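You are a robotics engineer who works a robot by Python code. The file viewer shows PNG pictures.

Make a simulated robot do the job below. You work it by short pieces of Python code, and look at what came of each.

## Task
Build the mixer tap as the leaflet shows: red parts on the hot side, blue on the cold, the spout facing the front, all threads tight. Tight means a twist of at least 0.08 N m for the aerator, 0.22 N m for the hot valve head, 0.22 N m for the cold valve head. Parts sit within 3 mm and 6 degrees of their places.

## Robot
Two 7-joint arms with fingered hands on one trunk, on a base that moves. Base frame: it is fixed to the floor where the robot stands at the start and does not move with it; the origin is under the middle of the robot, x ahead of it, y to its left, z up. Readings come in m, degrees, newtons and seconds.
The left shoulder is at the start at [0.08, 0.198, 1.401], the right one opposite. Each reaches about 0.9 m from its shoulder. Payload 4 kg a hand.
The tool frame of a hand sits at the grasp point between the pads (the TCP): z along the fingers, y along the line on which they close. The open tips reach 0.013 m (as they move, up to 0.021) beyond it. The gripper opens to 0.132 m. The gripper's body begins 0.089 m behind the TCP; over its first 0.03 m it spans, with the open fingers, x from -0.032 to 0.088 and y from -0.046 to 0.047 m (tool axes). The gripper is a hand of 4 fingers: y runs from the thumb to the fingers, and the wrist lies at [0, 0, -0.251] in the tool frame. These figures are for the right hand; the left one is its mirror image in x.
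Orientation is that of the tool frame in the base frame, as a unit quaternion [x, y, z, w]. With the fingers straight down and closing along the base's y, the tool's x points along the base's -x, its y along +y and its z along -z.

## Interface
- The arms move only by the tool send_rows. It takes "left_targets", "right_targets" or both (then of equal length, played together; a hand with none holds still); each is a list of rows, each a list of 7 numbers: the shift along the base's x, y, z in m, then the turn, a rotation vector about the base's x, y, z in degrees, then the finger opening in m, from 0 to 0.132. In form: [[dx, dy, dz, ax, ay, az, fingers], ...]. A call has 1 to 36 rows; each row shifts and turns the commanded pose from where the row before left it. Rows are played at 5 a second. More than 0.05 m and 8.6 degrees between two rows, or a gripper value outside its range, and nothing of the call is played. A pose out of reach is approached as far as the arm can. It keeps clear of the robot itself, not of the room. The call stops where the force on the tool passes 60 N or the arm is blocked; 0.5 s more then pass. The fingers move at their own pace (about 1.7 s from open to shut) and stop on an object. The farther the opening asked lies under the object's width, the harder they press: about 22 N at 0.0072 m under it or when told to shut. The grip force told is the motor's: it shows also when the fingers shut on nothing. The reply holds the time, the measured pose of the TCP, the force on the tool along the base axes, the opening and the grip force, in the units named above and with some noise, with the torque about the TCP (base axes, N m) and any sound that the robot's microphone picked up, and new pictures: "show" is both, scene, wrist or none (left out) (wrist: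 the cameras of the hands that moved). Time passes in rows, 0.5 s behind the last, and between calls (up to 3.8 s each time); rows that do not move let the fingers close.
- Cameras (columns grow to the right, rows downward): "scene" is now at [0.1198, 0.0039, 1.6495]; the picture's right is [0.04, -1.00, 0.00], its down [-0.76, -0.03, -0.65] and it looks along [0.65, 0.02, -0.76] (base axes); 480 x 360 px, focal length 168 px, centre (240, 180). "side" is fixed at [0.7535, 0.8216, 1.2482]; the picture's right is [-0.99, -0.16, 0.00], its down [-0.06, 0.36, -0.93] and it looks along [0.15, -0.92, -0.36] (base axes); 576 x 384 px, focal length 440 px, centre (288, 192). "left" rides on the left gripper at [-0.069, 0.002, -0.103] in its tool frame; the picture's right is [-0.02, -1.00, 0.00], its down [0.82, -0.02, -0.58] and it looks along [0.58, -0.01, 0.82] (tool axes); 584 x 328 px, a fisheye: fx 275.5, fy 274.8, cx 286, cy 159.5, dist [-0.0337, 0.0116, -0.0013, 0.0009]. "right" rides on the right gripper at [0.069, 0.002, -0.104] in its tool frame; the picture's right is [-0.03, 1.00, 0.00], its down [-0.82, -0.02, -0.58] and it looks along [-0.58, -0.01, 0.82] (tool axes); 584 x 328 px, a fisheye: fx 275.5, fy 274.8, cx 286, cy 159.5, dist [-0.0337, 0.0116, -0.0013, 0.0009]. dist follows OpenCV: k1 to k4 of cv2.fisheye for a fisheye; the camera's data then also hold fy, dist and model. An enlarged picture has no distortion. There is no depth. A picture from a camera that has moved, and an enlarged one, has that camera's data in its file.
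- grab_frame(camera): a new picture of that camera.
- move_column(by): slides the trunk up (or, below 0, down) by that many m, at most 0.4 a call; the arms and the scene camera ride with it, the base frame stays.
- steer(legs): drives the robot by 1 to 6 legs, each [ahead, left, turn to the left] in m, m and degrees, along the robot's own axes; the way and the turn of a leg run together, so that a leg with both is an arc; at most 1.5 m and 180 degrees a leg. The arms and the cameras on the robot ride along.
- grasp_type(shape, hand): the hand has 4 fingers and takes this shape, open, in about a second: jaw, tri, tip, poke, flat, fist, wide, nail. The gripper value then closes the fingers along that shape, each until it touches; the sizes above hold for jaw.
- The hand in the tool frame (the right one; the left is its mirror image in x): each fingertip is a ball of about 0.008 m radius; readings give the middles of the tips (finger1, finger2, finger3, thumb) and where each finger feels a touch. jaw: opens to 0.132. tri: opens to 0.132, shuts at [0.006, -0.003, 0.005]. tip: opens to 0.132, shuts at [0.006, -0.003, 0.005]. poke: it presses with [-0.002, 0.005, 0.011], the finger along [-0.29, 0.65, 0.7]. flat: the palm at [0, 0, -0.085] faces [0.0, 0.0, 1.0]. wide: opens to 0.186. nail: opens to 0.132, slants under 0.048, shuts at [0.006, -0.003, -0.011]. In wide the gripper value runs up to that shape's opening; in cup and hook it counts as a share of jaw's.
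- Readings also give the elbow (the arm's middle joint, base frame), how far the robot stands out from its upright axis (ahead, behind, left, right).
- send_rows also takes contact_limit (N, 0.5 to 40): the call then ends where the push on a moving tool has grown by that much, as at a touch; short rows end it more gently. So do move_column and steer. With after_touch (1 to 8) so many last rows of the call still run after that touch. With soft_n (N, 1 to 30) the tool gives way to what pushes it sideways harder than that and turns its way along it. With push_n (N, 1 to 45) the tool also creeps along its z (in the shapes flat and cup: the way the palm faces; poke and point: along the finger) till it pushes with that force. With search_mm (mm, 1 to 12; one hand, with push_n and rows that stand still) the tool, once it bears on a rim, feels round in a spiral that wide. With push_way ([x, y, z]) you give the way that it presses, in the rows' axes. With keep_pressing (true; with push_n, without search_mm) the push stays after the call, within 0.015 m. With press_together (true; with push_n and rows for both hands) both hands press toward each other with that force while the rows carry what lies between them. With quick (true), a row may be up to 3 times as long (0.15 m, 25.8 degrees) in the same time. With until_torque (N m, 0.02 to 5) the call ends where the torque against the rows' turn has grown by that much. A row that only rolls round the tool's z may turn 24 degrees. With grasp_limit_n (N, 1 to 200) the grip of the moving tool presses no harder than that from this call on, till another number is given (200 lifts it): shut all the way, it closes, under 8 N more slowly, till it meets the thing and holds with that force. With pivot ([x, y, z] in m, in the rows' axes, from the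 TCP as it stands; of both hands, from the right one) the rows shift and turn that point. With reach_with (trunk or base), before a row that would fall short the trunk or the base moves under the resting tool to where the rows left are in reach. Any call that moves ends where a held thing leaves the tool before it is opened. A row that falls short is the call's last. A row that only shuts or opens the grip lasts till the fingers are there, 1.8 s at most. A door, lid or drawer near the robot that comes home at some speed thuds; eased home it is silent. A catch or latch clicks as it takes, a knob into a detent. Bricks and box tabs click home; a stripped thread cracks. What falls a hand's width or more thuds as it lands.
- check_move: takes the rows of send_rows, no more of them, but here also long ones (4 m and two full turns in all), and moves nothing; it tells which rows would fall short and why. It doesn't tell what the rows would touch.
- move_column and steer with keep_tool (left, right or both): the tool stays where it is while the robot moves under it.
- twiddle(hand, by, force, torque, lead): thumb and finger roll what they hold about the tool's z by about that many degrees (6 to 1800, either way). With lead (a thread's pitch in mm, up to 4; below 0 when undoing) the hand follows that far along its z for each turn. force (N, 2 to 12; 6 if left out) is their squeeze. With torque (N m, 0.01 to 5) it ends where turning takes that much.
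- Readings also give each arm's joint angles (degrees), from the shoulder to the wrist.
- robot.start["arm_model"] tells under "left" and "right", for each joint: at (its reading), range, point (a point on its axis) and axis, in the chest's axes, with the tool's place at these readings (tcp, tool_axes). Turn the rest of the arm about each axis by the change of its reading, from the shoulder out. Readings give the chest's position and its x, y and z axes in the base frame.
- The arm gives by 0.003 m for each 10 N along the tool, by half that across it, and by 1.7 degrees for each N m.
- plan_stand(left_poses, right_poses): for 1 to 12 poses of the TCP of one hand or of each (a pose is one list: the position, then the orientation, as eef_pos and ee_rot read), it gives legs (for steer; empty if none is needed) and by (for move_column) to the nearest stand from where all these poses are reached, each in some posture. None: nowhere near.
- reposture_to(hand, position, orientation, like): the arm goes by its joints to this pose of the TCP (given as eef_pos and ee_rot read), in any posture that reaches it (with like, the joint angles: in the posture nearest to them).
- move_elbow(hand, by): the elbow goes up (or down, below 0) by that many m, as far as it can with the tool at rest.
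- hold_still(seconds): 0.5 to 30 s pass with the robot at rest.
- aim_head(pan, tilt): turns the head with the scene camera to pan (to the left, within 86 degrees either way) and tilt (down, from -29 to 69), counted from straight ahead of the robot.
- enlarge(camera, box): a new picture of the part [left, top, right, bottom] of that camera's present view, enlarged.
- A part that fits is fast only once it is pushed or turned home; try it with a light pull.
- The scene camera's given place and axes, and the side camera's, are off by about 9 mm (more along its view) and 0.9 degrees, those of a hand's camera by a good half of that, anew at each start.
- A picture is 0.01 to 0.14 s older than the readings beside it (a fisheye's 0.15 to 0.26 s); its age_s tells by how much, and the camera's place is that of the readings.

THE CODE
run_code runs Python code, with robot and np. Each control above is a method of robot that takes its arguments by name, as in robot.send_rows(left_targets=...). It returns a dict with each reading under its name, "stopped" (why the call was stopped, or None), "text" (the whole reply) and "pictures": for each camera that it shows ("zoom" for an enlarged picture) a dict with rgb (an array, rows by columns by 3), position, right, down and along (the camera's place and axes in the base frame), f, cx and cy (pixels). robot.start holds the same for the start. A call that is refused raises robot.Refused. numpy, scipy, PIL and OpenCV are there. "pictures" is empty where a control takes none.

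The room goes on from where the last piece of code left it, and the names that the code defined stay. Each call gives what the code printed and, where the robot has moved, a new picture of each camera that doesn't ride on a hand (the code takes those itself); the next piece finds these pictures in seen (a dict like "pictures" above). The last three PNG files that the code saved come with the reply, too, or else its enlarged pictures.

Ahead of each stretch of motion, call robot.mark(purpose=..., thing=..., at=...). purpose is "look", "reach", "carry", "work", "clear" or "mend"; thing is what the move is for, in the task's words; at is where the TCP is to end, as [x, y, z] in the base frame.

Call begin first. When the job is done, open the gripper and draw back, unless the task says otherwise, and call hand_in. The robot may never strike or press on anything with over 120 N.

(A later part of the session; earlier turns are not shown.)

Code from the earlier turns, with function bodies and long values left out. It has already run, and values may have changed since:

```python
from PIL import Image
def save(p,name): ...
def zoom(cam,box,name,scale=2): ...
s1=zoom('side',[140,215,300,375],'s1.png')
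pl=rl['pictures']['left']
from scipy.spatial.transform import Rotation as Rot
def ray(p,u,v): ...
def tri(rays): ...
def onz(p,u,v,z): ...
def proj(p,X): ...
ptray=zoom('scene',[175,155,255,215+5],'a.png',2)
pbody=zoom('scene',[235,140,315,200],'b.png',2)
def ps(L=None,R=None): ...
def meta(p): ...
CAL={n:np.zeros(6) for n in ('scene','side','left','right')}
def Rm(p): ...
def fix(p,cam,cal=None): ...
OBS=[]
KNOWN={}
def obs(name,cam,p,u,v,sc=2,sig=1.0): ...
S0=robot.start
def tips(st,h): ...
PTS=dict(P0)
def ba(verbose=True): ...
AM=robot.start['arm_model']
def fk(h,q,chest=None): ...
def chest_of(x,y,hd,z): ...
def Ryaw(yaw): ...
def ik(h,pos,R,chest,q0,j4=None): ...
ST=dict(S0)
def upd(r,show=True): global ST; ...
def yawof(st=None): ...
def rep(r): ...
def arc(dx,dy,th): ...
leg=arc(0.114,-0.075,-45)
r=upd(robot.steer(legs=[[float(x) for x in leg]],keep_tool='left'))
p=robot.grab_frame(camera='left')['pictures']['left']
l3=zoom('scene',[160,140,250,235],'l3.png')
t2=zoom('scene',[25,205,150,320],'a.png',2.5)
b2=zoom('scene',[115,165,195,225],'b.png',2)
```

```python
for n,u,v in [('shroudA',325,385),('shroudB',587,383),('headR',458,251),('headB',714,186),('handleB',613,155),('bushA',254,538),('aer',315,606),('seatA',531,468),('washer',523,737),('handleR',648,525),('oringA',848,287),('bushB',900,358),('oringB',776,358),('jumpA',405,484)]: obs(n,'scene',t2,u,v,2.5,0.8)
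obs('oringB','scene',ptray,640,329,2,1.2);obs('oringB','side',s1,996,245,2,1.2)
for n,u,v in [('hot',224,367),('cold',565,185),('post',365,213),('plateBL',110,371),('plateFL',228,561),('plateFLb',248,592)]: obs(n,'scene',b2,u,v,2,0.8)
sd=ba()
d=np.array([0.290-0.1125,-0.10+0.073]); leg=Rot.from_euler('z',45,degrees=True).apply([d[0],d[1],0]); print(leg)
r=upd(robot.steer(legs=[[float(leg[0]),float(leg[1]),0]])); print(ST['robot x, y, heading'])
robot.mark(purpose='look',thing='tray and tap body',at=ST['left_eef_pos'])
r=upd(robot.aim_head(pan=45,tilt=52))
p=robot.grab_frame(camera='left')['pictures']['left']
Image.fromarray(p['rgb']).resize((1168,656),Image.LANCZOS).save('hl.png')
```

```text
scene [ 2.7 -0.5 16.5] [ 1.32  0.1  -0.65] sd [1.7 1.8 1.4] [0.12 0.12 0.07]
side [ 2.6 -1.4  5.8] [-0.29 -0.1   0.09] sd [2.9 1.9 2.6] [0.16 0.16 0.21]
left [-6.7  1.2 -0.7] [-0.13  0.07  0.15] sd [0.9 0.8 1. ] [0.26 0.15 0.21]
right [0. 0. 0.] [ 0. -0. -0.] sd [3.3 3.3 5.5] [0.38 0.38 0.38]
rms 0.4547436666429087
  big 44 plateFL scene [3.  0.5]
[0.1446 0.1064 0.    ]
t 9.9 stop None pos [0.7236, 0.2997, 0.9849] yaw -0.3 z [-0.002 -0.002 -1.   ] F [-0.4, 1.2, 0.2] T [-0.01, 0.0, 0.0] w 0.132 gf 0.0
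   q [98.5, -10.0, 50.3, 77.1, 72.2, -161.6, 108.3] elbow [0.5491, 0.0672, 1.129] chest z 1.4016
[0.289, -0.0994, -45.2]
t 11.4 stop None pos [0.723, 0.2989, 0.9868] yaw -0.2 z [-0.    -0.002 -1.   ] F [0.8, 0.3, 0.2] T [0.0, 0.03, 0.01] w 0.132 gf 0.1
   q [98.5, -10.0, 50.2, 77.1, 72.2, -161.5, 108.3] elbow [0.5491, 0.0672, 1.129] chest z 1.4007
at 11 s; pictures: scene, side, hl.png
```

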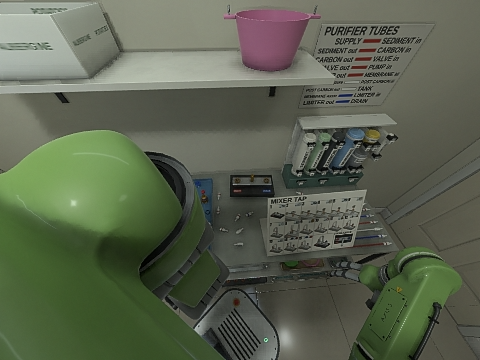

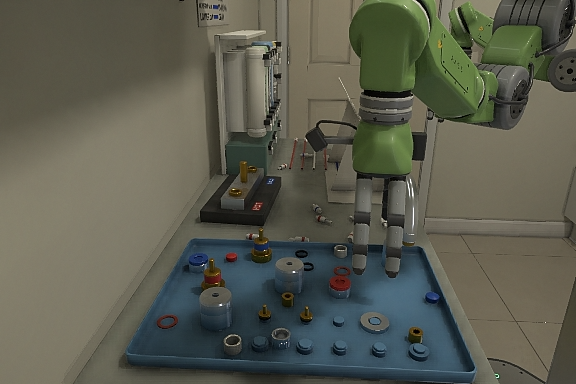

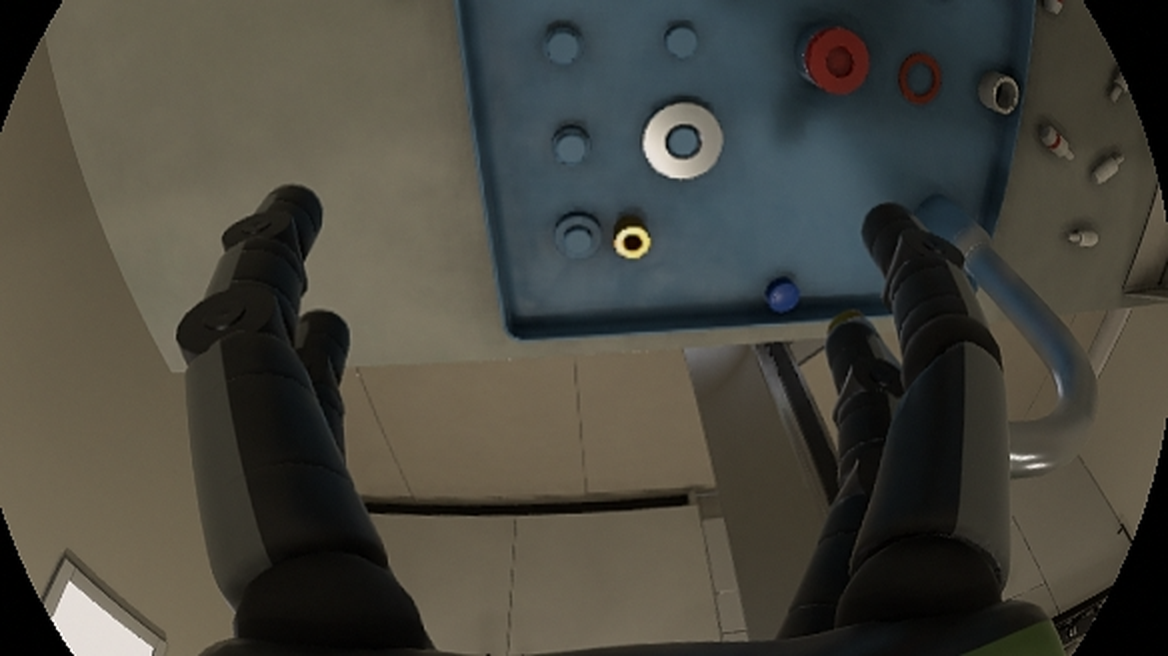

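```python
from scipy.ndimage import map_coordinates, gaussian_filter
from scipy.optimize import minimize
from PIL import ImageDraw
WH={'scene':(480,360),'side':(576,384),'left':(584,328),'right':(584,328)}
def look(cam,X,size=0.05,base=None):
    # enlarged picture round the 3D point X, about 'size' m across
    if base is None: base=robot.grab_frame(camera=cam)['pictures'][cam]
    q=fix(base,cam); u,v=proj(q,X)[0]; dist=np.linalg.norm(np.array(X)-q['position'])
    W,H=WH[cam]; hh=max(size/dist*q['f']/2, 8)
    hw=hh*(W/H if cam in('scene','side') else 1)
    u=np.clip(u,hw,W-hw); v=np.clip(v,hh,H-hh)
    p=robot.enlarge(camera=cam,box=[float(max(0,u-hw)),float(max(0,v-hh)),float(min(W,u+hw)),float(min(H,v+hh))])['pictures']['zoom']
    p['cam']=cam; return p
def samp(p,uv,img=None):
    img=p['rgb'].astype(float) if img is None else img
    return np.stack([map_coordinates(img[...,k],[uv[:,1]-.5,uv[:,0]-.5],order=1,mode='nearest') for k in range(3)],1)
def ortho(p,X,size=0.05,n=500):
    q=fix(p,p['cam']); s=(np.arange(n)+.5)/n*size-size/2
    gx=X[0]-s[:,None]+0*s[None,:]; gy=X[1]-s[None,:]+0*s[:,None]
    G=np.stack([gx.ravel(),gy.ravel(),np.full(n*n,X[2])],1)
    return samp(p,proj(q,G)).reshape(n,n,3).clip(0,255).astype(np.uint8)
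def circ3(X,r,n=90,a0=0,a1=360):
    t=np.radians(np.linspace(a0,a1,n,endpoint=False)); return np.array(X)+r*np.stack([np.cos(t),np.sin(t),0*t],1)
def fitcirc(p,X,r,span=0.003,rtol=0.12,arcs=((0,360),),dr=0.00025):
    q=fix(p,p['cam']); pxm=np.linalg.norm(np.array(X)-q['position'])/q['f']; dr=max(dr,pxm*0.9)
    img=gaussian_filter(p['rgb'].astype(float),(0.8,0.8,0))
    t=np.concatenate([np.radians(np.arange(a,b,5)) for a,b in arcs]); U=np.stack([np.cos(t),np.sin(t),0*t],1)
    def score(x):
        cen=np.array([x[0],x[1],X[2]])
        i=samp(p,proj(q,cen+U*(x[2]-dr)),img); o=samp(p,proj(q,cen+U*(x[2]+dr)),img)
        return -np.mean(np.sqrt(np.linalg.norm(i-o,axis=1)+1))
    best=[]; st=max(dr*1.4,span/8)
    for dx in np.arange(-span,span+1e-9,st):
        for dy in np.arange(-span,span+1e-9,st):
            for rr in np.linspace(r*(1-rtol),r*(1+rtol),max(1,int(2*r*rtol/dr/1.2)+1)) if rtol>0 else [r]:
                x=[X[0]+dx,X[1]+dy,rr]; best.append((score(x),x))
    best.sort(key=lambda b:b[0]); res=[]
    for b in best[:3]:
        x0=np.array(b[1]); s=minimize(score,x0,method='Nelder-Mead',options=dict(initial_simplex=[x0]+[x0+np.eye(3)[k]*dr for k in range(3)],xatol=1e-5,fatol=1e-3)); res.append((s.fun,s.x))
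    res.sort(key=lambda b:b[0]); x=res[0][1]
    return np.array([x[0],x[1],X[2]]),x[2],-res[0][0]
def draw(p,circles=(),pts=(),sc=1.0,gain=1.0):
    q=fix(p,p['cam']); im=Image.fromarray((255*(p['rgb']/255.)**(1/gain)).astype(np.uint8))
    if sc!=1: im=im.resize((int(im.width*sc),int(im.height*sc)),Image.LANCZOS)
    D=ImageDraw.Draw(im)
    for cc in circles:
        for u,v in proj(q,circ3(cc[0],cc[1],36))*sc: D.ellipse([u-1,v-1,u+1,v+1],fill=cc[2] if len(cc)>2 else (0,255,0))
    for X in pts:
        u,v=proj(q,X)[0]*sc; D.line([u-5,v,u+5,v],fill=(255,0,255)); D.line([u,v-5,u,v+5],fill=(255,0,255))
    return im
def sheet(ims,name,cols=3):
    w=max(i.width for i in ims);h=max(i.height for i in ims); rows=(len(ims)+cols-1)//cols
    S=Image.new('RGB',(w*min(cols,len(ims)),h*rows))
    for k,i in enumerate(ims): S.paste(i,((k%cols)*w,(k//cols)*h))
    S.save(name)
def obs3(name,p,X,sig=1.0):
    u,v=proj(fix(p,p['cam']),X)[0]; OBS.append((name,p['cam'],meta(p),u,v,sig))
RAD={'washer':0.0195,'seatB':0.008,'handleR':0.016,'fibB':0.014,'bushB':0.011,'capB':0.0095}
ims=[];M={}
base=robot.grab_frame(camera='left')['pictures']['left']
for n in RAD:
    p=look('left',PTS[n],0.06,base); X,r_,s_=fitcirc(p,PTS[n],RAD[n],0.004,0.15); M[n]=(p,X,r_)
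    print(n,X,(X-PTS[n])*1000,r_,s_); ims.append(draw(p,[(X,r_)],[X],0.8,1.3))
sheet(ims,'a.png')
```

```text
washer [0.7075 0.2451 0.8124] [-2.977  1.009  0.   ] 0.02142637855627718 11.94588441025015
seatB [0.6494 0.2698 0.8202] [-2.7395  1.1879  0.    ] 0.009474530315110325 15.46915523709248
handleR [0.7648 0.169  0.8276] [-3.7147  1.8126  0.    ] 0.017826569699659085 6.483668713020812
fibB [0.7633 0.1003 0.8067] [-3.064   1.3523  0.    ] 0.01589789707612984 5.815474717007594
bushB [0.7696 0.0385 0.8208] [-3.5325  3.0638  0.    ] 0.01240010590797817 9.170145442211545
capB [0.6113 0.1678 0.815 ] [-3.3131  1.0343  0.    ] 0.010912285486089428 6.204496245401501
at 11 s; pictures: a.png
```

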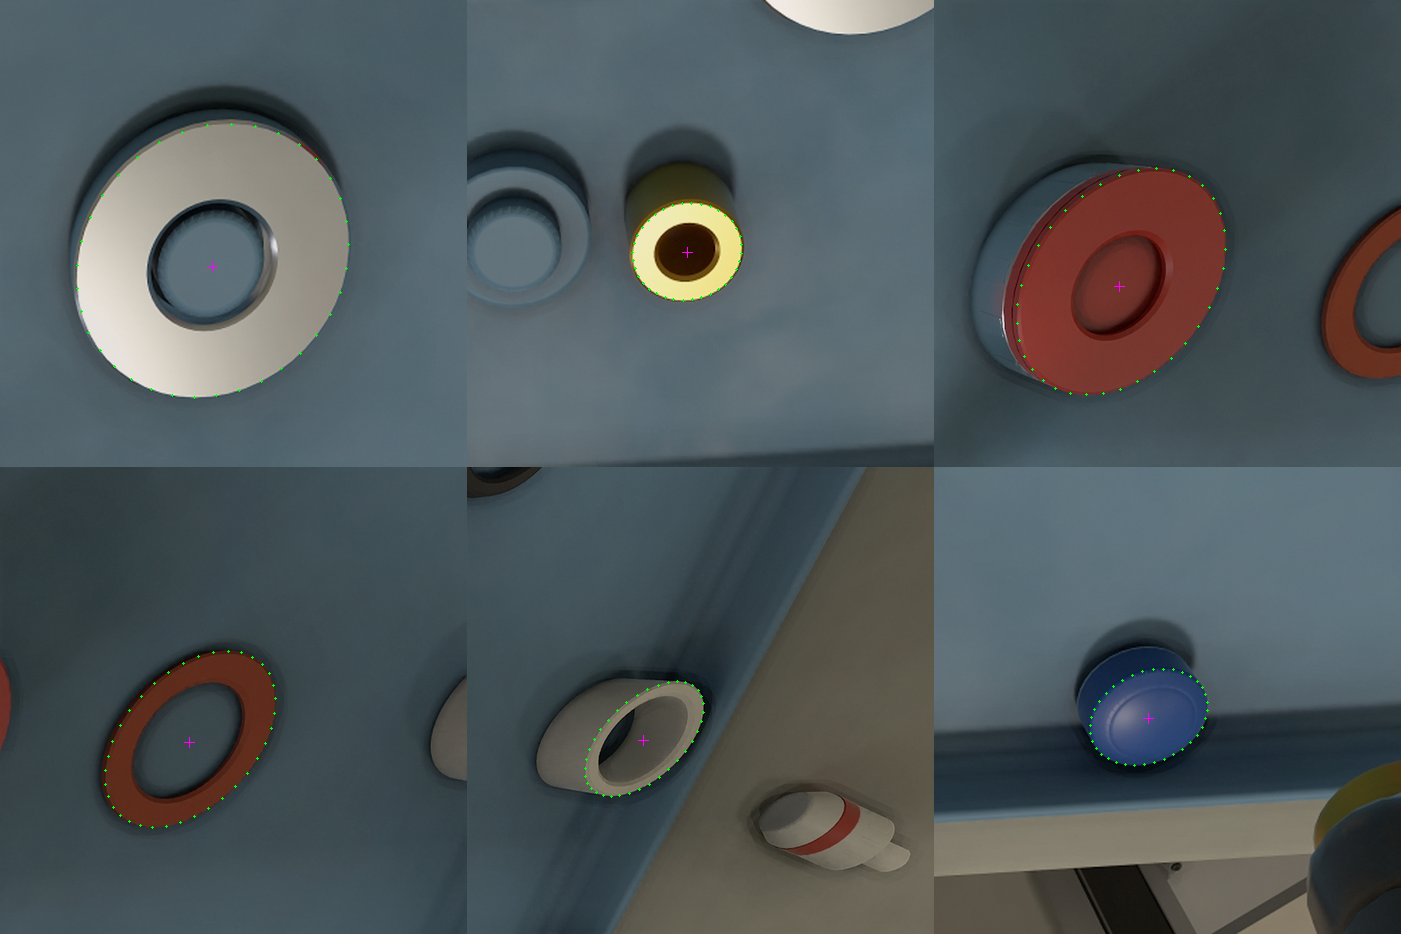

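```python
PAIRS=[]
def pair(base,st=None):
    st=st or ST
    R=Rot.from_quat(st['left_ee_rot']).as_matrix(); o=R.T@(np.array(base['position'])-np.array(st['left_eef_pos'])); Rr=R.T@Rm(base)
    PAIRS.append((o,Rr)); return o,np.degrees(Rot.from_matrix(Rr@PAIRS[0][1].T).as_rotvec())
print(pair(pl,S0)); print(pair(base))
for n in ('washer','seatB','fibB','bushB','capB','handleR'): obs3(n,M[n][0],M[n][1],3.0)
sd=ba()
for n in RAD: print(n,PTS[n],sd[n]*1000)
base=robot.grab_frame(camera='scene')['pictures']['scene']
b3=look('scene',PTS['post']-[0,0,0.03],0.22,base)
sd3=look('side',[0.723,0.30,0.99],0.12)
tl=tips(ST,'left')
sheet([draw(b3,[(PTS['hot'],0.0145),(PTS['cold'],0.0145),(PTS['post'],0.008)],[],2),draw(sd3,[],list(tl),1.8,1.3)],'a.png',2)
```

```text
(array([-0.0696,  0.0008, -0.1056]), array([0., 0., 0.]))
(array([-0.0681,  0.0017, -0.1042]), array([0.0756, 0.0138, 0.173 ]))
scene [ 3.6 -2.1 17. ] [ 1.18 -0.08 -0.86] sd [1.7 1.8 1.2] [0.11 0.11 0.06]
side [ 8.5  1.7 10.5] [-0.07 -0.25 -0.01] sd [2.6 1.8 2.1] [0.14 0.16 0.19]
left [-6.8  0.4 -0.3] [-0.51  0.3   0.21] sd [0.8 0.8 0.9] [0.19 0.13 0.18]
right [-0.  0. -0.] [-0. -0.  0.] sd [3.3 3.3 5.5] [0.38 0.38 0.38]
rms 0.6067246499097957
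  big 44 plateFL scene [3.4 0.7]
washer [0.7071 0.2447 0.8153] [0.8325 0.7648 1.109 ]
seatB [0.6493 0.2689 0.8227] [0.8535 0.7454 1.1166]
handleR [0.7641 0.169  0.8298] [0.8489 0.869  1.2585]
fibB [0.7627 0.1014 0.81  ] [0.9524 1.0014 1.1985]
bushB [0.769  0.038  0.8223] [0.998  0.9722 1.367 ]
capB [0.6119 0.1676 0.818 ] [0.9043 0.7969 1.1442]
at 11 s; pictures: none, as the robot has not moved
```

View /workdir/runs/start0/a.png

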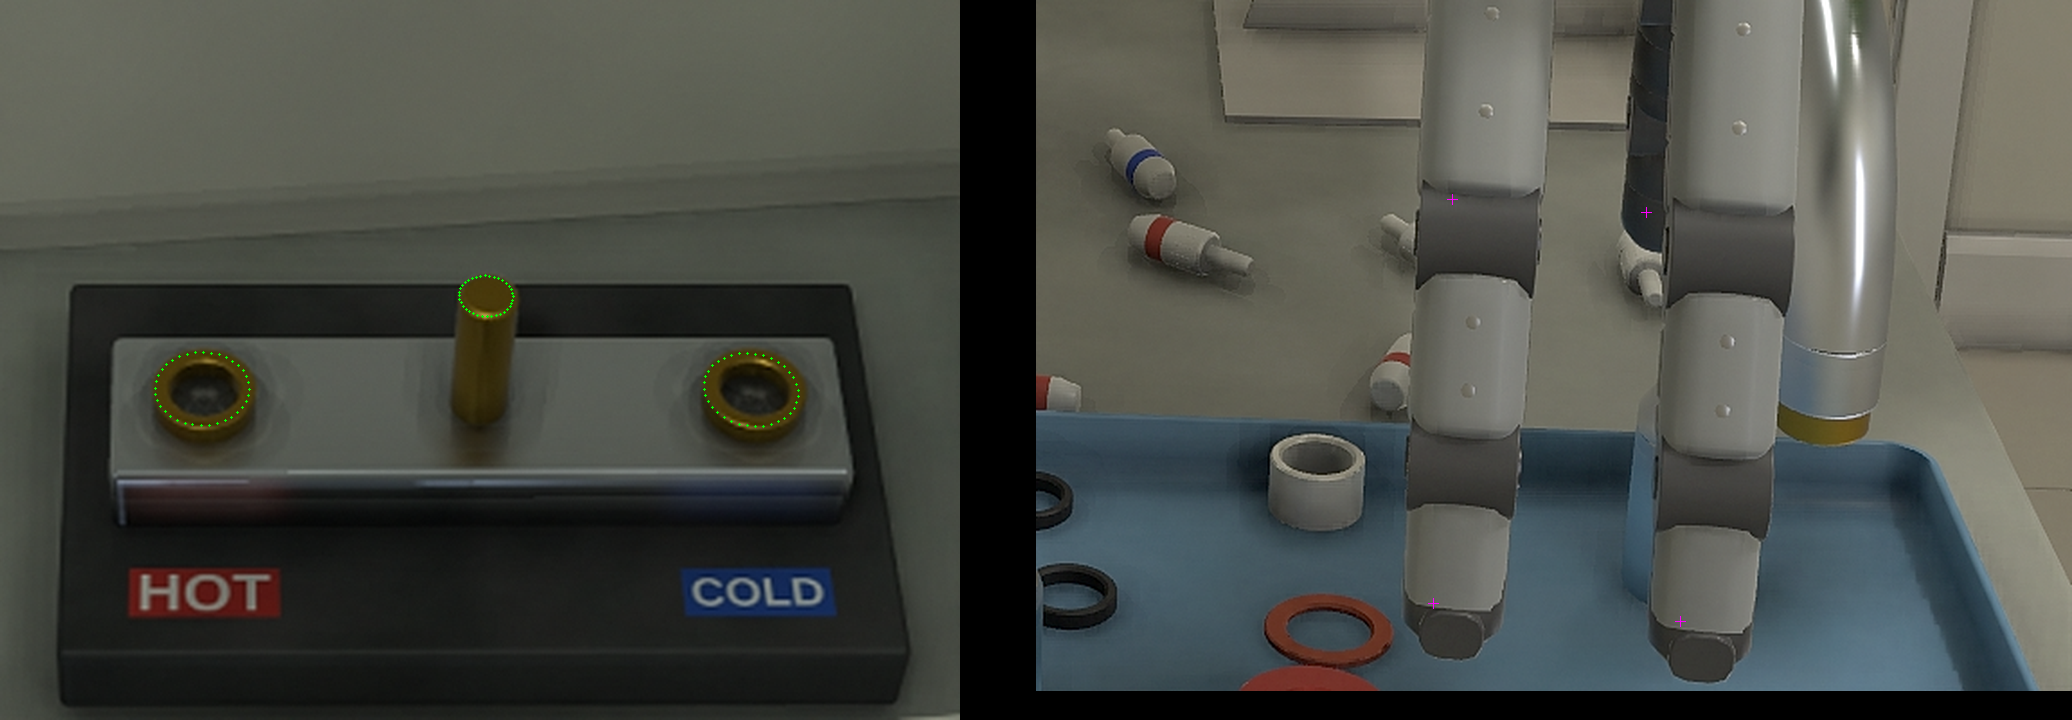

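```python
from scipy.sparse import lil_matrix
VS={'left':(0.0006,0.0012),'scene':(0.0008,0.0012),'right':(0.001,0.002)}
VIEW={}
def vkey(cam,p): return (cam,)+tuple(np.round(np.concatenate([p['position'],p['along'],p['right']]),5))
def ba(verbose=True):
    names=sorted(set(o[0] for o in OBS)); cams=list(CAL)
    X0=[]
    for n in names:
        if n in KNOWN: X0.append(KNOWN[n][0])
        elif n in PTS: X0.append(PTS[n])
        else:
            rs=[ray(fix(o[2],o[1]),o[3],o[4]) for o in OBS if o[0]==n]
            X0.append(tri(rs)[0] if len(rs)>1 else rs[0][0]+rs[0][1]*0.3)
    idx={n:i for i,n in enumerate(names)}
    keys=sorted(set(vkey(o[1],o[2]) for o in OBS)); vi=np.array([keys.index(vkey(o[1],o[2])) for o in OBS]); nv=len(keys)
    vs=np.concatenate([np.repeat(VS.get(k[0],(1e-5,1e-5)),3) for k in keys])
    Ms=np.array([Rm(o[2]) for o in OBS]); Os=np.array([o[2]['position'] for o in OBS])
    ci=np.array([cams.index(o[1]) for o in OBS]); pi=np.array([idx[o[0]] for o in OBS])
    xy=[]
    for o in OBS:
        d=Rm(o[2]).T@ray(o[2],o[3],o[4])[1]; xy.append(d[:2]/d[2])
    xy=np.array(xy); w=np.array([o[2]['f']/o[5] for o in OBS])
    kn=[n for n in names if n in KNOWN]; ki=np.array([idx[n] for n in kn]); KX=np.array([KNOWN[n][0] for n in kn]); KS=np.array([np.ones(3)*KNOWN[n][1] for n in kn])
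    sp=np.concatenate([np.array([.006,.006,.010,.012,.012,.012])*(1 if cn in('scene','side') else .55) for cn in cams]+[vs])
    n0=24+6*nv
    def f(x):
        cal=x[:24].reshape(4,6)[ci]+x[24:n0].reshape(-1,6)[vi]; X=x[n0:].reshape(-1,3)
        Rc=Rot.from_rotvec(cal[:,3:]).as_matrix()
        v=np.einsum('nji,nj->ni',Ms,X[pi]-Os)-cal[:,:3]
        v=np.einsum('nji,nj->ni',Rc,v)
        r=((v[:,:2]/v[:,2:])-xy)*w[:,None]
        return np.concatenate([r.ravel(),x[:n0]/sp,((X[ki]-KX)/KS).ravel()])
    x=np.concatenate([CAL[cn] for cn in cams]+[np.zeros(6*nv)]+X0); no=2*len(OBS)
    for it in range(8):
        r=f(x); J=np.stack([(f(x+np.eye(1,len(x),k)[0]*1e-6)-r)/1e-6 for k in range(len(x))],1)
        W=np.ones(len(r)); W[:no]=1/np.sqrt(1+(r[:no]/2)**2)
        H=J.T@(J*W[:,None])+np.eye(len(x))*10; dx=np.linalg.solve(H,-J.T@(W*r)); x=x+dx
        if np.abs(dx).max()<2e-5: break
    sd=np.sqrt(np.diag(np.linalg.inv(H)))
    for i,cn in enumerate(cams):
        CAL[cn]=x[6*i:6*i+6].copy()
        if verbose and cn!='right': print(cn,np.round(CAL[cn][:3]*1000,1),np.round(np.degrees(CAL[cn][3:]),2),'sd',np.round(sd[6*i:6*i+3]*1000,1),np.round(np.degrees(sd[6*i+3:6*i+6]),2))
    for i,k in enumerate(keys): VIEW[k]=x[24+6*i:30+6*i].copy()
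    for n in names: PTS[n]=x[n0+3*idx[n]:n0+3+3*idx[n]].copy()
    r=f(x)[:no].reshape(-1,2)
    if verbose:
        print('rms',np.sqrt((r**2).mean()))
        for j,(o,e) in enumerate(zip(OBS,r)):
            if np.abs(e).max()>2.5: print('  big',j,o[0],o[1],np.round(e,1))
    return {n:sd[n0+3*idx[n]:n0+3+3*idx[n]] for n in names}
OBS[:]=[o for o in OBS if o[0] not in('plateFL',)]
tl=tips(ST,'left'); tl[:,2]-=0.001
for i,(u,v) in {0:(1455-1036,607),1:(1704-1036,628)}.items():
    KNOWN['tlb%d'%i]=(tl[i],0.0008); obs('tlb%d'%i,'side',sd3,u,v,1.8,3)
for n,u,v in [('hot',204,388),('cold',754,388),('post',488,295)]: obs(n,'scene',b3,u,v,2,0.8)
sd=ba()
for k,v in VIEW.items(): print(k[0],np.round(v[:3]*1000,1),np.round(np.degrees(v[3:]),2))
for n in list(RAD)+['post','hot','cold']: print(n,PTS[n],sd[n]*1000)
```

```text
scene [ 3.5 -1.5 18. ] [ 1.18  0.05 -0.61] sd [1.9 2.3 2.1] [0.16 0.14 0.11]
side [ 2.3 -1.   7.9] [-0.31  0.01 -0.03] sd [1.8 1.7 2.1] [0.16 0.15 0.18]
left [-6.   0.3 -1.3] [-0.18  0.05  0.17] sd [0.9 0.9 0.9] [0.21 0.17 0.18]
rms 0.38794796497435524
left [-0.5  0.6  0.6] [-0.06 -0.04  0.01]
left [ 0.3 -0.6 -0.6] [ 0.06  0.04 -0.01]
scene [-0.1 -0.1  0.1] [ 0.02 -0.02  0.01]
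scene [0.  0.2 0. ] [-0.03  0.01 -0.02]
scene [ 0.1 -0.1  0. ] [0.01 0.01 0.01]
side [ 0. -0.  0.] [-0.  0. -0.]
washer [0.7095 0.2441 0.8128] [0.8063 0.8262 1.0977]
seatB [0.6514 0.2687 0.8205] [0.7854 0.8067 1.0598]
handleR [0.7669 0.1677 0.8276] [0.8876 0.9286 1.2665]
fibB [0.7652 0.0993 0.8069] [0.9873 1.064  1.3477]
bushB [0.7715 0.0362 0.8202] [1.0752 1.0711 1.4168]
capB [0.6137 0.167  0.8156] [0.8488 0.8629 1.1281]
post [ 1.0272 -0.1971  0.9119] [1.9714 1.4863 2.2217]
hot [ 1.0258 -0.112   0.8683] [1.8272 1.3709 2.1236]
cold [ 1.0277 -0.2822  0.868 ] [2.1685 1.729  2.5005]
at 11 s; pictures: none, as the robot has not moved
```

```python
tcp=np.array(ST['left_eef_pos'])
h1=look('side',tcp+[0,0,0.13],0.3)
H=fix(h1,'side')
im=draw(h1,[],[tcp+[dx,0,dz] for dx in (-0.05,0,0.05) for dz in (0,0.05,0.1,0.15,0.2,0.25)],2.2,1.3); im.save('a.png')
```

```text
at 11 s; pictures: a.png
```

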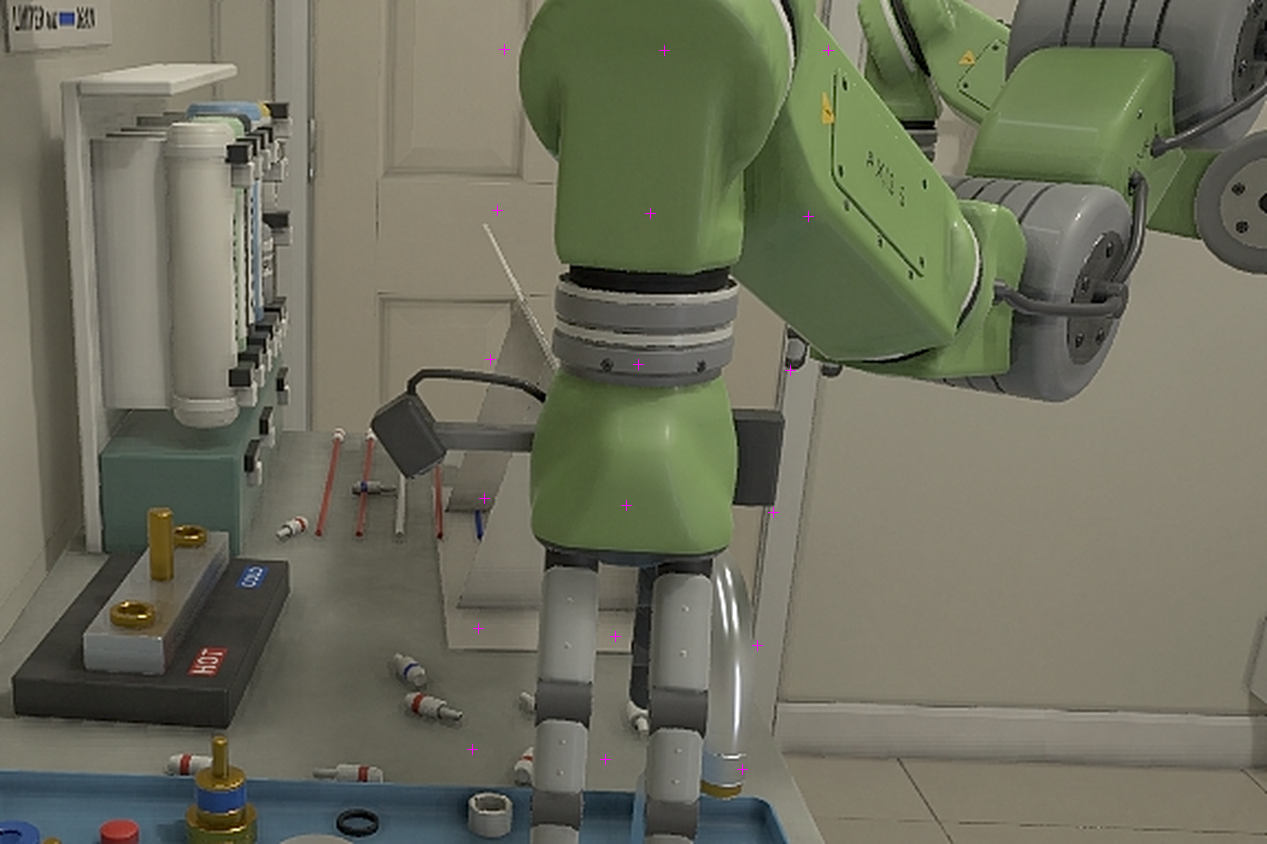

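```python
CMD={'p':np.array([0.7233,0.2993,0.9858]),'R':Rot.from_quat(ST['left_ee_rot']),'w':0.132}
def Rt(yaw,tilt=0,roll=0):
    # tilt>0: the top of the hand leans toward its camera side
    return Ryaw(yaw)*Rot.from_euler('y',tilt,degrees=True)*Rot.from_euler('x',roll,degrees=True)
def measured():
    return np.array(ST['left_eef_pos']),Rot.from_quat(ST['left_ee_rot'])
def sync():
    CMD['p'],CMD['R']=measured()
def mkrows(wps,v=0.03,va=7.0,blend=0.04,ease=True,nmin=1):
    P=[CMD['p']]+[np.array(w[0],float) for w in wps]
    Rs=[CMD['R']]; Ws=[CMD['w']]
    for w in wps:
        Rs.append(w[1] if len(w)>1 and w[1] is not None else Rs[-1]); Ws.append(w[2] if len(w)>2 and w[2] is not None else Ws[-1])
    L=[max(np.linalg.norm(P[i+1]-P[i])/v,np.degrees((Rs[i+1]*Rs[i].inv()).magnitude())/va,1e-3) for i in range(len(wps))]
    S=np.concatenate([[0],np.cumsum(L)]); P=np.array(P)
    def pos(s): return np.array([np.interp(s,S,P[:,k]) for k in range(3)])
    def rot(s):
        i=min(np.searchsorted(S,s,side='right')-1,len(L)-1); t=(s-S[i])/L[i]
        return Rot.from_rotvec((Rs[i+1]*Rs[i].inv()).as_rotvec()*t)*Rs[i]
    tot=S[-1]; n=max(nmin,int(np.ceil(tot+(1.5 if ease and tot>1.5 else 0))))
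    vel=np.ones(n)
    if ease and n>=4: vel[0]=vel[-1]=0.4; vel[1]=vel[-2]=0.85
    ss=np.cumsum(vel)/vel.sum()*tot; rows=[]; p0,R0=CMD['p'],CMD['R']
    for s in ss:
        b=min(blend/v,s,tot-s)
        p=np.mean([pos(s+t) for t in np.linspace(-b,b,9)],0); R=rot(min(s,tot))
        i=min(np.searchsorted(S,s-1e-9,side='right')-1,len(L)-1)
        rows.append([float(x) for x in list(p-p0)+list(np.degrees((R*R0.inv()).as_rotvec()))+[Ws[i+1]]]); p0,R0=p,R
    return rows
def send(rows,show=True,**kw):
    r=robot.send_rows(left_targets=rows,**kw); upd(r,show)
    for row in rows:
        CMD['p']=CMD['p']+np.array(row[:3]); CMD['R']=Rot.from_rotvec(np.radians(row[3:6]))*CMD['R']; CMD['w']=row[6]
    mp,mR=measured(); e=mp-CMD['p']; er=np.degrees((mR*CMD['R'].inv()).as_rotvec())
    if show: print('   meas-cmd mm',np.round(e*1000,1),'deg',np.round(er,1))
    if r.get('stopped') or 'push_n' in kw or 'soft_n' in kw or np.linalg.norm(e)>0.005: sync()
    return r
def move(wps,v=0.03,va=7.0,blend=0.04,hold=0,nmin=1,**kw):
    rows=mkrows(wps,v,va,blend,nmin=nmin); rows+=[[0,0,0,0,0,0,rows[-1][6]]]*hold
    return send(rows,**kw)
def handpic(name='hl.png',gain=1.3):
    p=robot.grab_frame(camera='left')['pictures']['left']; p['cam']='left'
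    draw(p,[],[],1.6,gain).save(name); return p
print(Rt(20,10).as_matrix())
R1=Rt(20,10); W=PTS['washer']
tgt=W+[0.018,0.016,0.115]
rows=mkrows([(tgt,R1,0.056)],v=0.015,va=4); print(len(rows)); print(robot.check_move(left_targets=rows)['text'])
```

```text
[[-0.9254 -0.342  -0.1632]
 [-0.3368  0.9397 -0.0594]
 [ 0.1736 -0.     -0.9848]]
8
every row is in reach
left fingertips at the last pose, as now bent (base frame): [[0.716, 0.335, 0.921], [0.683, 0.323, 0.928], [0.733, 0.184, 0.928], [0.767, 0.196, 0.922]]
at 11 s; pictures: scene, side
```

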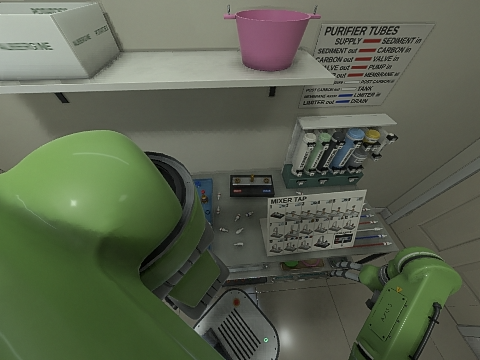

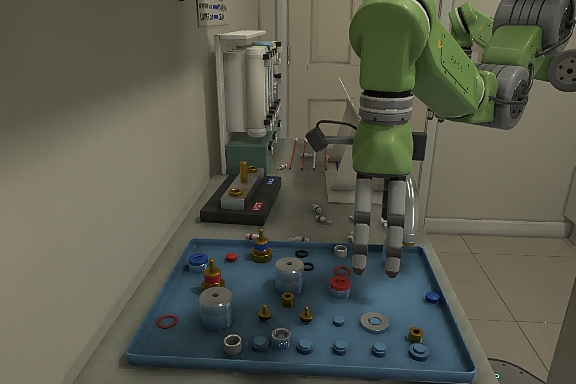

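```python
robot.mark(purpose='reach',thing='chrome washer for the spout',at=[0.715,0.246,0.81])
r=send(rows); print(ST['left_fingertips'])
base=handpic(); print(pair(base))
```

```text
t 13.9 stop None pos [0.7277, 0.2611, 0.9285] yaw 19.9 z [-0.162 -0.059 -0.985] F [-0.1, 0.1, 0.4] T [-0.01, 0.07, 0.01] w 0.0557 gf 0.1
   q [91.2, -12.3, 52.8, 64.1, 56.7, -149.5, 123.5] elbow [0.5533, 0.0548, 1.1361] chest z 1.4043
    left joints allow a turn about the tool's z of: [300.0, -60.0]
   meas-cmd mm [0.2 1.  0.7] deg [ 0.  -0.1 -0.1]
[[-0.0186, 0.0362, -0.0068], [0.018, 0.0359, -0.0052], [0.0182, -0.0365, -0.0062], [-0.0181, -0.0361, -0.005]]
(array([-0.0701,  0.0012, -0.1047]), array([ 0.0344, -0.0577,  0.0164]))
at 14 s; pictures: scene, side, hl.png
```

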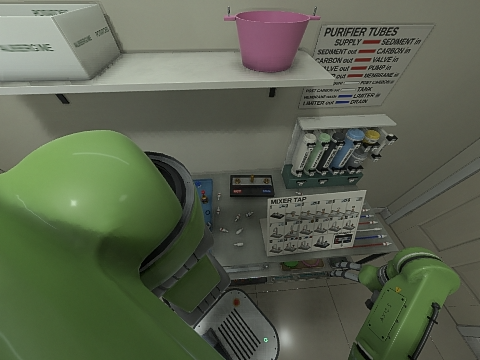

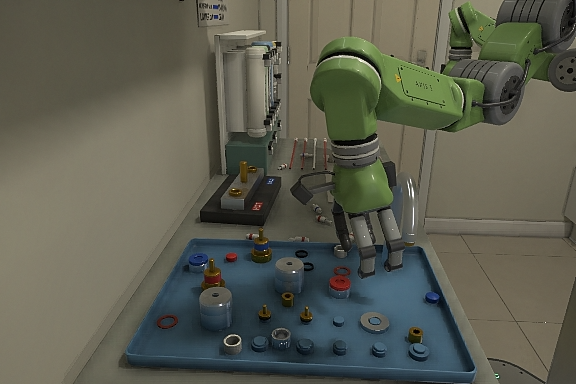

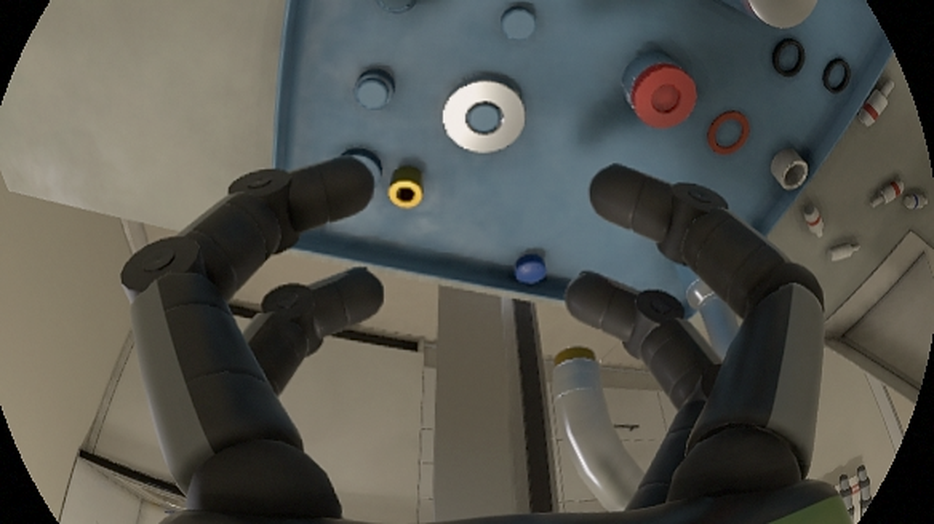

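```python
RAD.update({'washer':0.0214,'seatB':0.0095,'handleR':0.0178,'fibB':0.0159,'bushB':0.0124,'capB':0.0109,'oringA':0.012,'oringB':0.012})
def survey(names,base=None,cam='left',size=0.06,span=0.003,rtol=0.06,out='a.png',sc=0.7,cols=4):
    if base is None: base=robot.grab_frame(camera=cam)['pictures'][cam]
    ims=[]
    for n in names:
        p=look(cam,PTS[n],size,base); X,r_,s_=fitcirc(p,PTS[n],RAD[n],span,rtol); M[n]=(p,X,r_)
        print(n,X,np.round((X-PTS[n])*1000,1),'r %.4f s %.1f'%(r_,s_)); ims.append(draw(p,[(X,r_)],[X],sc,1.3))
    if out: sheet(ims,out,cols)
    return ims
survey(['washer','seatB','handleR','fibB','bushB','capB','oringA','oringB'],base)
def chest_now(): return np.array(ST['chest position']),np.array(ST['chest axes']).T
def simq(q,rows,W=np.ones(7)):
    q=np.array(q,float); ch=chest_now(); out=[]; rg=np.array(AM['left']['range'])
    for row in rows:
        for k in range(3):
            t,R_,pts,axs=fk('left',q,ch); J=np.vstack([np.cross(axs,t-pts).T,axs.T]); dx=np.concatenate([np.array(row[:3]),np.radians(row[3:6])])/3
            w=W.copy()
            for it in range(3):
                Jw=J*w; dq=np.degrees(w*(Jw.T@np.linalg.solve(Jw@Jw.T+1e-6*np.eye(6),dx)))
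                bad=(q+dq<rg[:,0])|(q+dq>rg[:,1])
                if not bad.any(): break
                w[bad]=0
            q=q+dq
        out.append(q.copy())
    return out
print(simq([98.5,-10.0,50.2,77.1,72.2,-161.5,108.3],rows)[-1])
rows2=mkrows([(W+[0,0,0.01],Rt(22),0.044)],v=0.015)
q=simq(ST['left_joint angles'],rows2)[-1]; print(q, fk('left',q,chest_now())[2])
```

```text
washer [0.712  0.2457 0.8128] [2.5 1.6 0. ] r 0.0214 s 12.7
seatB [0.6539 0.2704 0.8205] [2.5 1.7 0. ] r 0.0095 s 12.7
handleR [0.7691 0.1694 0.8276] [2.2 1.7 0. ] r 0.0178 s 6.8
fibB [0.7675 0.1009 0.8069] [2.3 1.6 0. ] r 0.0159 s 6.0
bushB [0.7736 0.0381 0.8202] [2.  1.8 0. ] r 0.0125 s 8.5
capB [0.6161 0.1688 0.8156] [2.4 1.8 0. ] r 0.0109 s 6.3
oringA [0.85   0.0485 0.8076] [ 1.7 -0.1  0. ] r 0.0126 s 4.7
oringB [0.8333 0.096  0.8085] [2.2 1.4 0. ] r 0.0125 s 5.0
[  91.2067   -9.7417   46.7515   69.7981   61.765  -155.5814  128.589 ]
[  94.7283  -15.9469   32.0385   77.9824   37.8934 -114.7826   99.9911] [[ 0.4844 -0.0154  1.5045]
 [ 0.4844 -0.0155  1.4044]
 [ 0.4546 -0.0509  1.243 ]
 [ 0.5073  0.0107  1.0916]
 [ 0.5721  0.0869  1.0625]
 [ 0.706   0.2445  1.077 ]
 [ 0.7063  0.2449  1.007 ]]
at 14 s; pictures: a.png
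```

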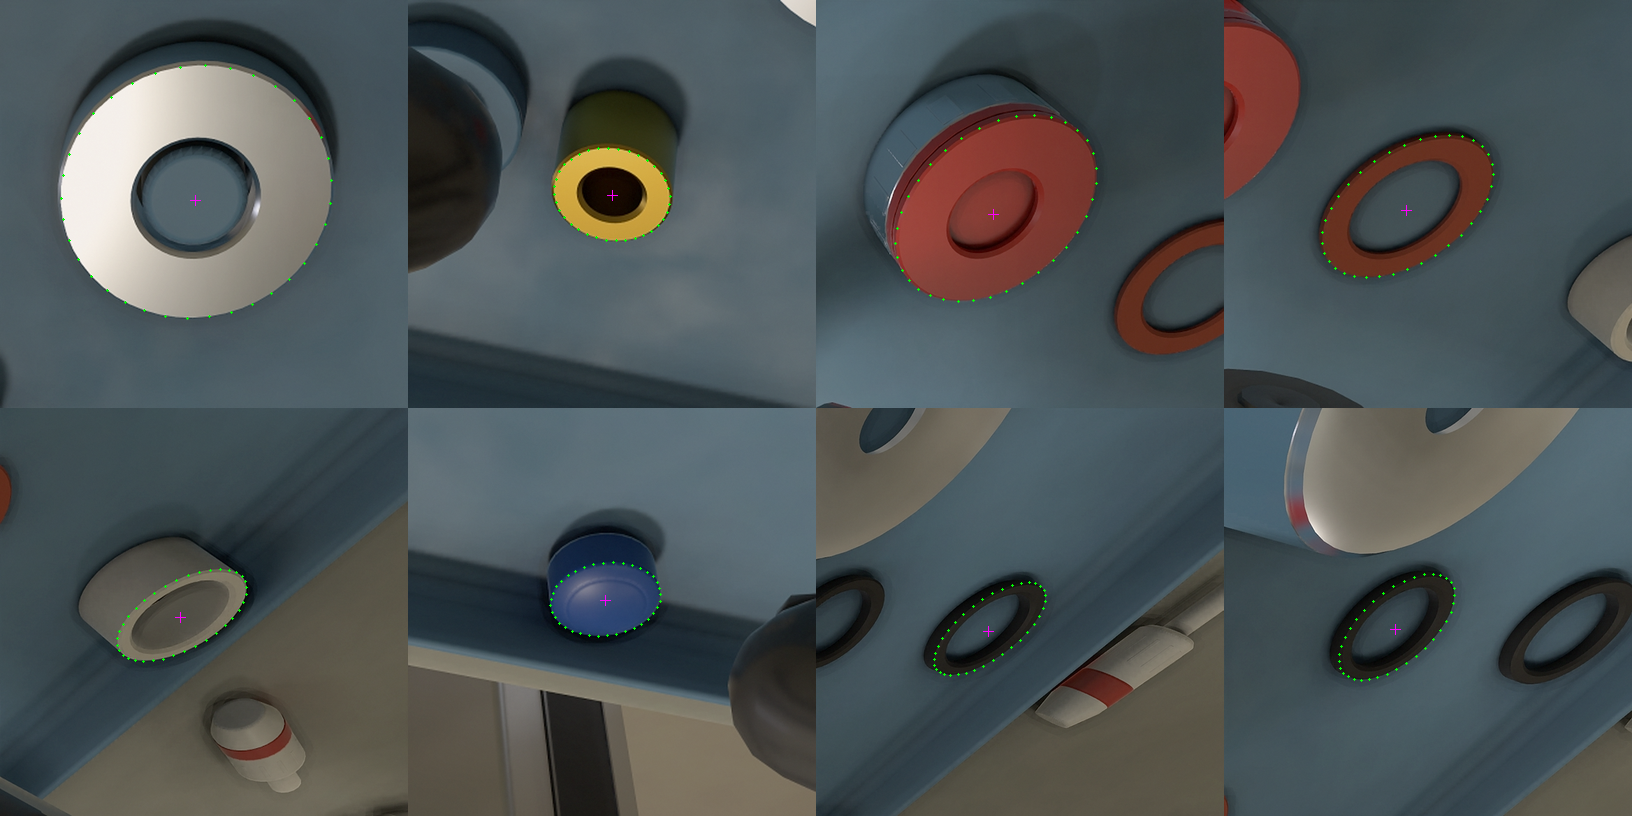

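```python
print(meta(base))
base2=robot.grab_frame(camera='left')['pictures']['left']; print(meta(base2))
survey(['washer','seatB'],base2,out=None)
r=robot.check_move(left_targets=[[0,0,0,0,0,0,0.056]]); print(r['text'], list(r.keys()))
print(ST['robot x, y, heading'],ST['chest position'],ST['chest axes'])
t,R_,pts,_=fk('left',ST['left_joint angles'],chest_now()); print(t-np.array(ST['left_eef_pos']))
```

```text
{'position': array([0.8092, 0.2919, 1.0196]), 'right': array([ 0.3614, -0.9324, -0.0041]), 'down': array([-0.6568, -0.2577,  0.7086]), 'along': array([-0.6617, -0.2533, -0.7056]), 'f': 275.5, 'cx': 286.0, 'cy': 159.5, 'fy': 274.8, 'dist': array([-0.0337,  0.0116, -0.0013,  0.0009]), 'model': 'fisheye', 'age_s': 0.218, 'cam': 'left'}
{'position': array([0.8092, 0.2919, 1.0196]), 'right': array([ 0.3614, -0.9324, -0.0041]), 'down': array([-0.6568, -0.2577,  0.7086]), 'along': array([-0.6617, -0.2533, -0.7056]), 'f': 275.5, 'cx': 286.0, 'cy': 159.5, 'fy': 274.8, 'dist': array([-0.0337,  0.0116, -0.0013,  0.0009]), 'model': 'fisheye', 'age_s': 0.218}
washer [0.712  0.2457 0.8128] [2.5 1.6 0. ] r 0.0214 s 12.7
seatB [0.6539 0.2704 0.8205] [2.5 1.7 0. ] r 0.0095 s 13.5
every row is in reach
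left fingertips at the last pose, as now bent (base frame): [[0.731, 0.3, 0.932], [0.698, 0.288, 0.938], [0.722, 0.22, 0.939], [0.755, 0.232, 0.931]] ['stopped', 'text', 'every row is in reach', 'left fingertips at the last pose, as now bent (base frame)', 'pictures']
[0.2888, -0.0993, -45.2] [0.2908, -0.1001, 1.4043] [[0.706, -0.7082, -0.0008], [0.7082, 0.706, -0.001], [0.0013, 0.0001, 1.0]]
[-0.0024  0.0001  0.0016]
at 14 s; pictures: scene, side, 073_zoom.png, 074_zoom.png
```

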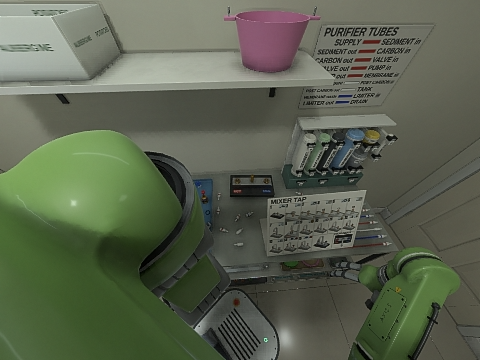

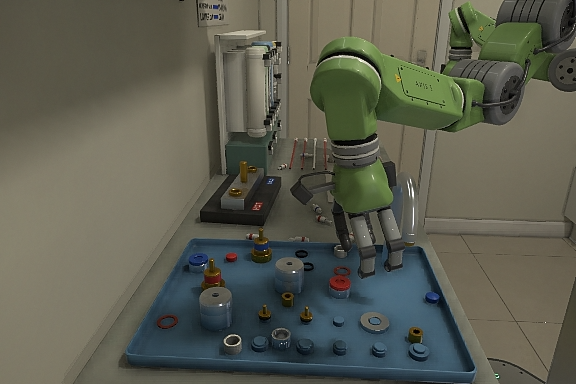

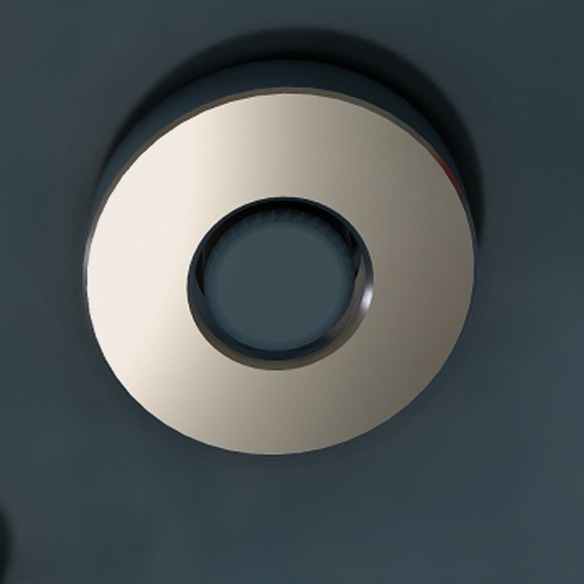

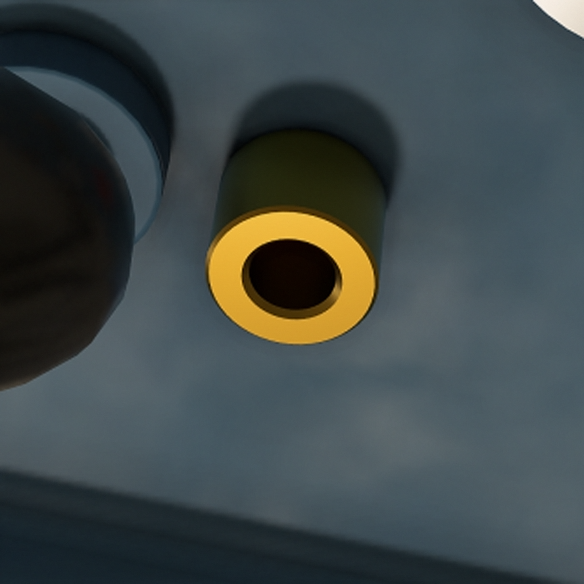

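```python
MP=np.array([-0.0693,0.0013,-0.1046]); MR=Rot.from_matrix([p_[1] for p_ in PAIRS]).mean().as_matrix()
def setpose(p,pos,R):
    Mx=R.as_matrix()@MR; p['position']=np.array(pos)+R.apply(MP); p['right'],p['down'],p['along']=Mx[:,0],Mx[:,1],Mx[:,2]; return p
def camtcp(p):
    R=Rot.from_matrix(Rm(p)@MR.T); return np.array(p['position'])-R.apply(MP),R
old1=vkey('left',pl)
for o in OBS:
    if o[1]=='left':
        if vkey('left',o[2])==old1: setpose(o[2],S0['left_eef_pos'],Rot.from_quat([-0.0005,1,0,0]))
        else: setpose(o[2],[0.7233,0.2993,0.9858],camtcp(o[2])[1])
CMD['P']=0.0004**2; CMD['base']=None
def fuse(reset=False,dist=0.0):
    b=robot.grab_frame(camera='left')['pictures']['left']; b['cam']='left'
    cp,cR=camtcp(b); mp,mR=measured(); z=0.4*cp+0.6*mp; zR=Rot.concatenate([cR,mR]).mean()
    e=z-CMD['p']; er=np.degrees((zR*CMD['R'].inv()).as_rotvec())
    if reset or np.linalg.norm(e)>0.004: CMD['P']=1.0
    CMD['P']+=0.00012**2+(0.002*dist)**2; k=CMD['P']/(CMD['P']+0.00055**2); CMD['P']*=(1-k)
    CMD['p']=CMD['p']+k*e; CMD['R']=Rot.from_rotvec(np.radians(er)*(1 if k>0.9 else 0.6))*CMD['R']
    CMD['base']=setpose(b,CMD['p'],CMD['R']); return e,er
def send(rows,show=True,**kw):
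    r=robot.send_rows(left_targets=rows,**kw); upd(r,show); p0=CMD['p'].copy()
    for row in rows:
        if 'pivot' not in kw: CMD['p']=CMD['p']+np.array(row[:3])
        CMD['R']=Rot.from_rotvec(np.radians(row[3:6]))*CMD['R']; CMD['w']=row[6]
    e,er=fuse(bool(r.get('stopped')) or 'push_n' in kw or 'soft_n' in kw or 'pivot' in kw,np.linalg.norm(CMD['p']-p0))
    if show: print('   meas-cmd mm',np.round(e*1000,1),'deg',np.round(er,1),'est',CMD['p'])
    return r
def other(r,reset=False):
    upd(r); e,er=fuse(reset,0.1); print('   meas-cmd mm',np.round(e*1000,1),'est',CMD['p']); return r
_look=look
def look(cam,X,size=0.05,base=None):
    if cam=='left':
        p=_look(cam,X,size,CMD['base']); return setpose(p,CMD['p'],CMD['R'])
    return _look(cam,X,size,base)
def handpic(name='hl.png',gain=1.3,sc=1.5,**kw):
    im=draw(CMD['base'],kw.get('circles',[]),kw.get('pts',[]),sc,gain)
    if name: im.save(name)
    return im
print(fuse(False,0.07),CMD['p'])
nm=['washer','seatB','handleR','fibB','bushB','capB']
survey(nm,out=None)
for n in nm: obs3(n,M[n][0],M[n][1],2.0 if n in('washer','seatB','fibB') else 4)
VS['left']=(0.0004,0.001); VS['scene']=(0.001,0.0012)
sd=ba()
for k,v in VIEW.items(): print(k[0],np.round(v[:3]*1000,1),np.round(np.degrees(v[3:]),2))
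for n in nm+['post','hot','cold']: print(n,PTS[n],sd[n]*1000)
Image.new('RGB',(8,8)).save('x.png')
```

```text
(array([0.0006, 0.0011, 0.0007]), array([ 0.034 , -0.1104, -0.0869])) [0.7277 0.2605 0.928 ]
washer [0.7111 0.2449 0.8128] [1.6 0.8 0. ] r 0.0214 s 12.1
seatB [0.6531 0.2696 0.8205] [1.7 0.9 0. ] r 0.0094 s 12.7
handleR [0.7682 0.1688 0.8276] [1.3 1.1 0. ] r 0.0178 s 6.8
fibB [0.7666 0.1004 0.8069] [1.4 1.1 0. ] r 0.0159 s 6.1
bushB [0.7727 0.0377 0.8202] [1.2 1.5 0. ] r 0.0124 s 8.6
capB [0.6153 0.1681 0.8156] [1.6 1.1 0. ] r 0.0109 s 6.1
scene [ 3.6 -1.5 17.4] [ 1.19  0.05 -0.61] sd [2.  2.3 2.1] [0.15 0.14 0.11]
side [ 2.4 -1.6  6.6] [-0.38 -0.05 -0.03] sd [1.8 1.7 1.9] [0.15 0.14 0.17]
left [-5.8  1.5 -1.6] [-0.13  0.04  0.03] sd [0.9 0.8 0.8] [0.18 0.16 0.16]
rms 0.3773460289849309
left [-0.5  0.6  0.6] [-0.06 -0.04  0.01]
left [ 0.3 -0.6 -0.6] [ 0.06  0.04 -0.01]
scene [-0.1 -0.1  0.1] [ 0.02 -0.03  0.  ]
scene [0.1 0.3 0. ] [-0.02  0.02 -0.02]
scene [ 0.1 -0.2  0. ] [0.02 0.01 0.01]
side [ 0. -0.  0.] [-0. -0. -0.]
left [-0.2  0.1  0.1] [-0.03 -0.02 -0.  ]
left [ 0.  -0.2 -0.3] [0.03 0.02 0.  ]
left [0.1 0.1 0.2] [-0.01 -0.   -0.  ]
washer [0.7099 0.2444 0.8123] [0.6833 0.6995 0.9374]
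seatB [0.6516 0.2691 0.8202] [0.6958 0.6792 0.9053]
handleR [0.7675 0.1679 0.8271] [0.7453 0.8485 1.1207]
fibB [0.7659 0.0992 0.8062] [0.8126 0.9931 1.1251]
bushB [0.7723 0.0363 0.8195] [0.9054 1.0132 1.2221]
capB [0.6139 0.167  0.8152] [0.7716 0.7944 0.9897]
post [ 1.0285 -0.1974  0.9112] [1.7454 1.4445 2.011 ]
hot [ 1.0271 -0.1121  0.8677] [1.6093 1.3246 1.9189]
cold [ 1.0291 -0.2827  0.8672] [1.9242 1.6825 2.2596]
at 14 s; pictures: x.png
```

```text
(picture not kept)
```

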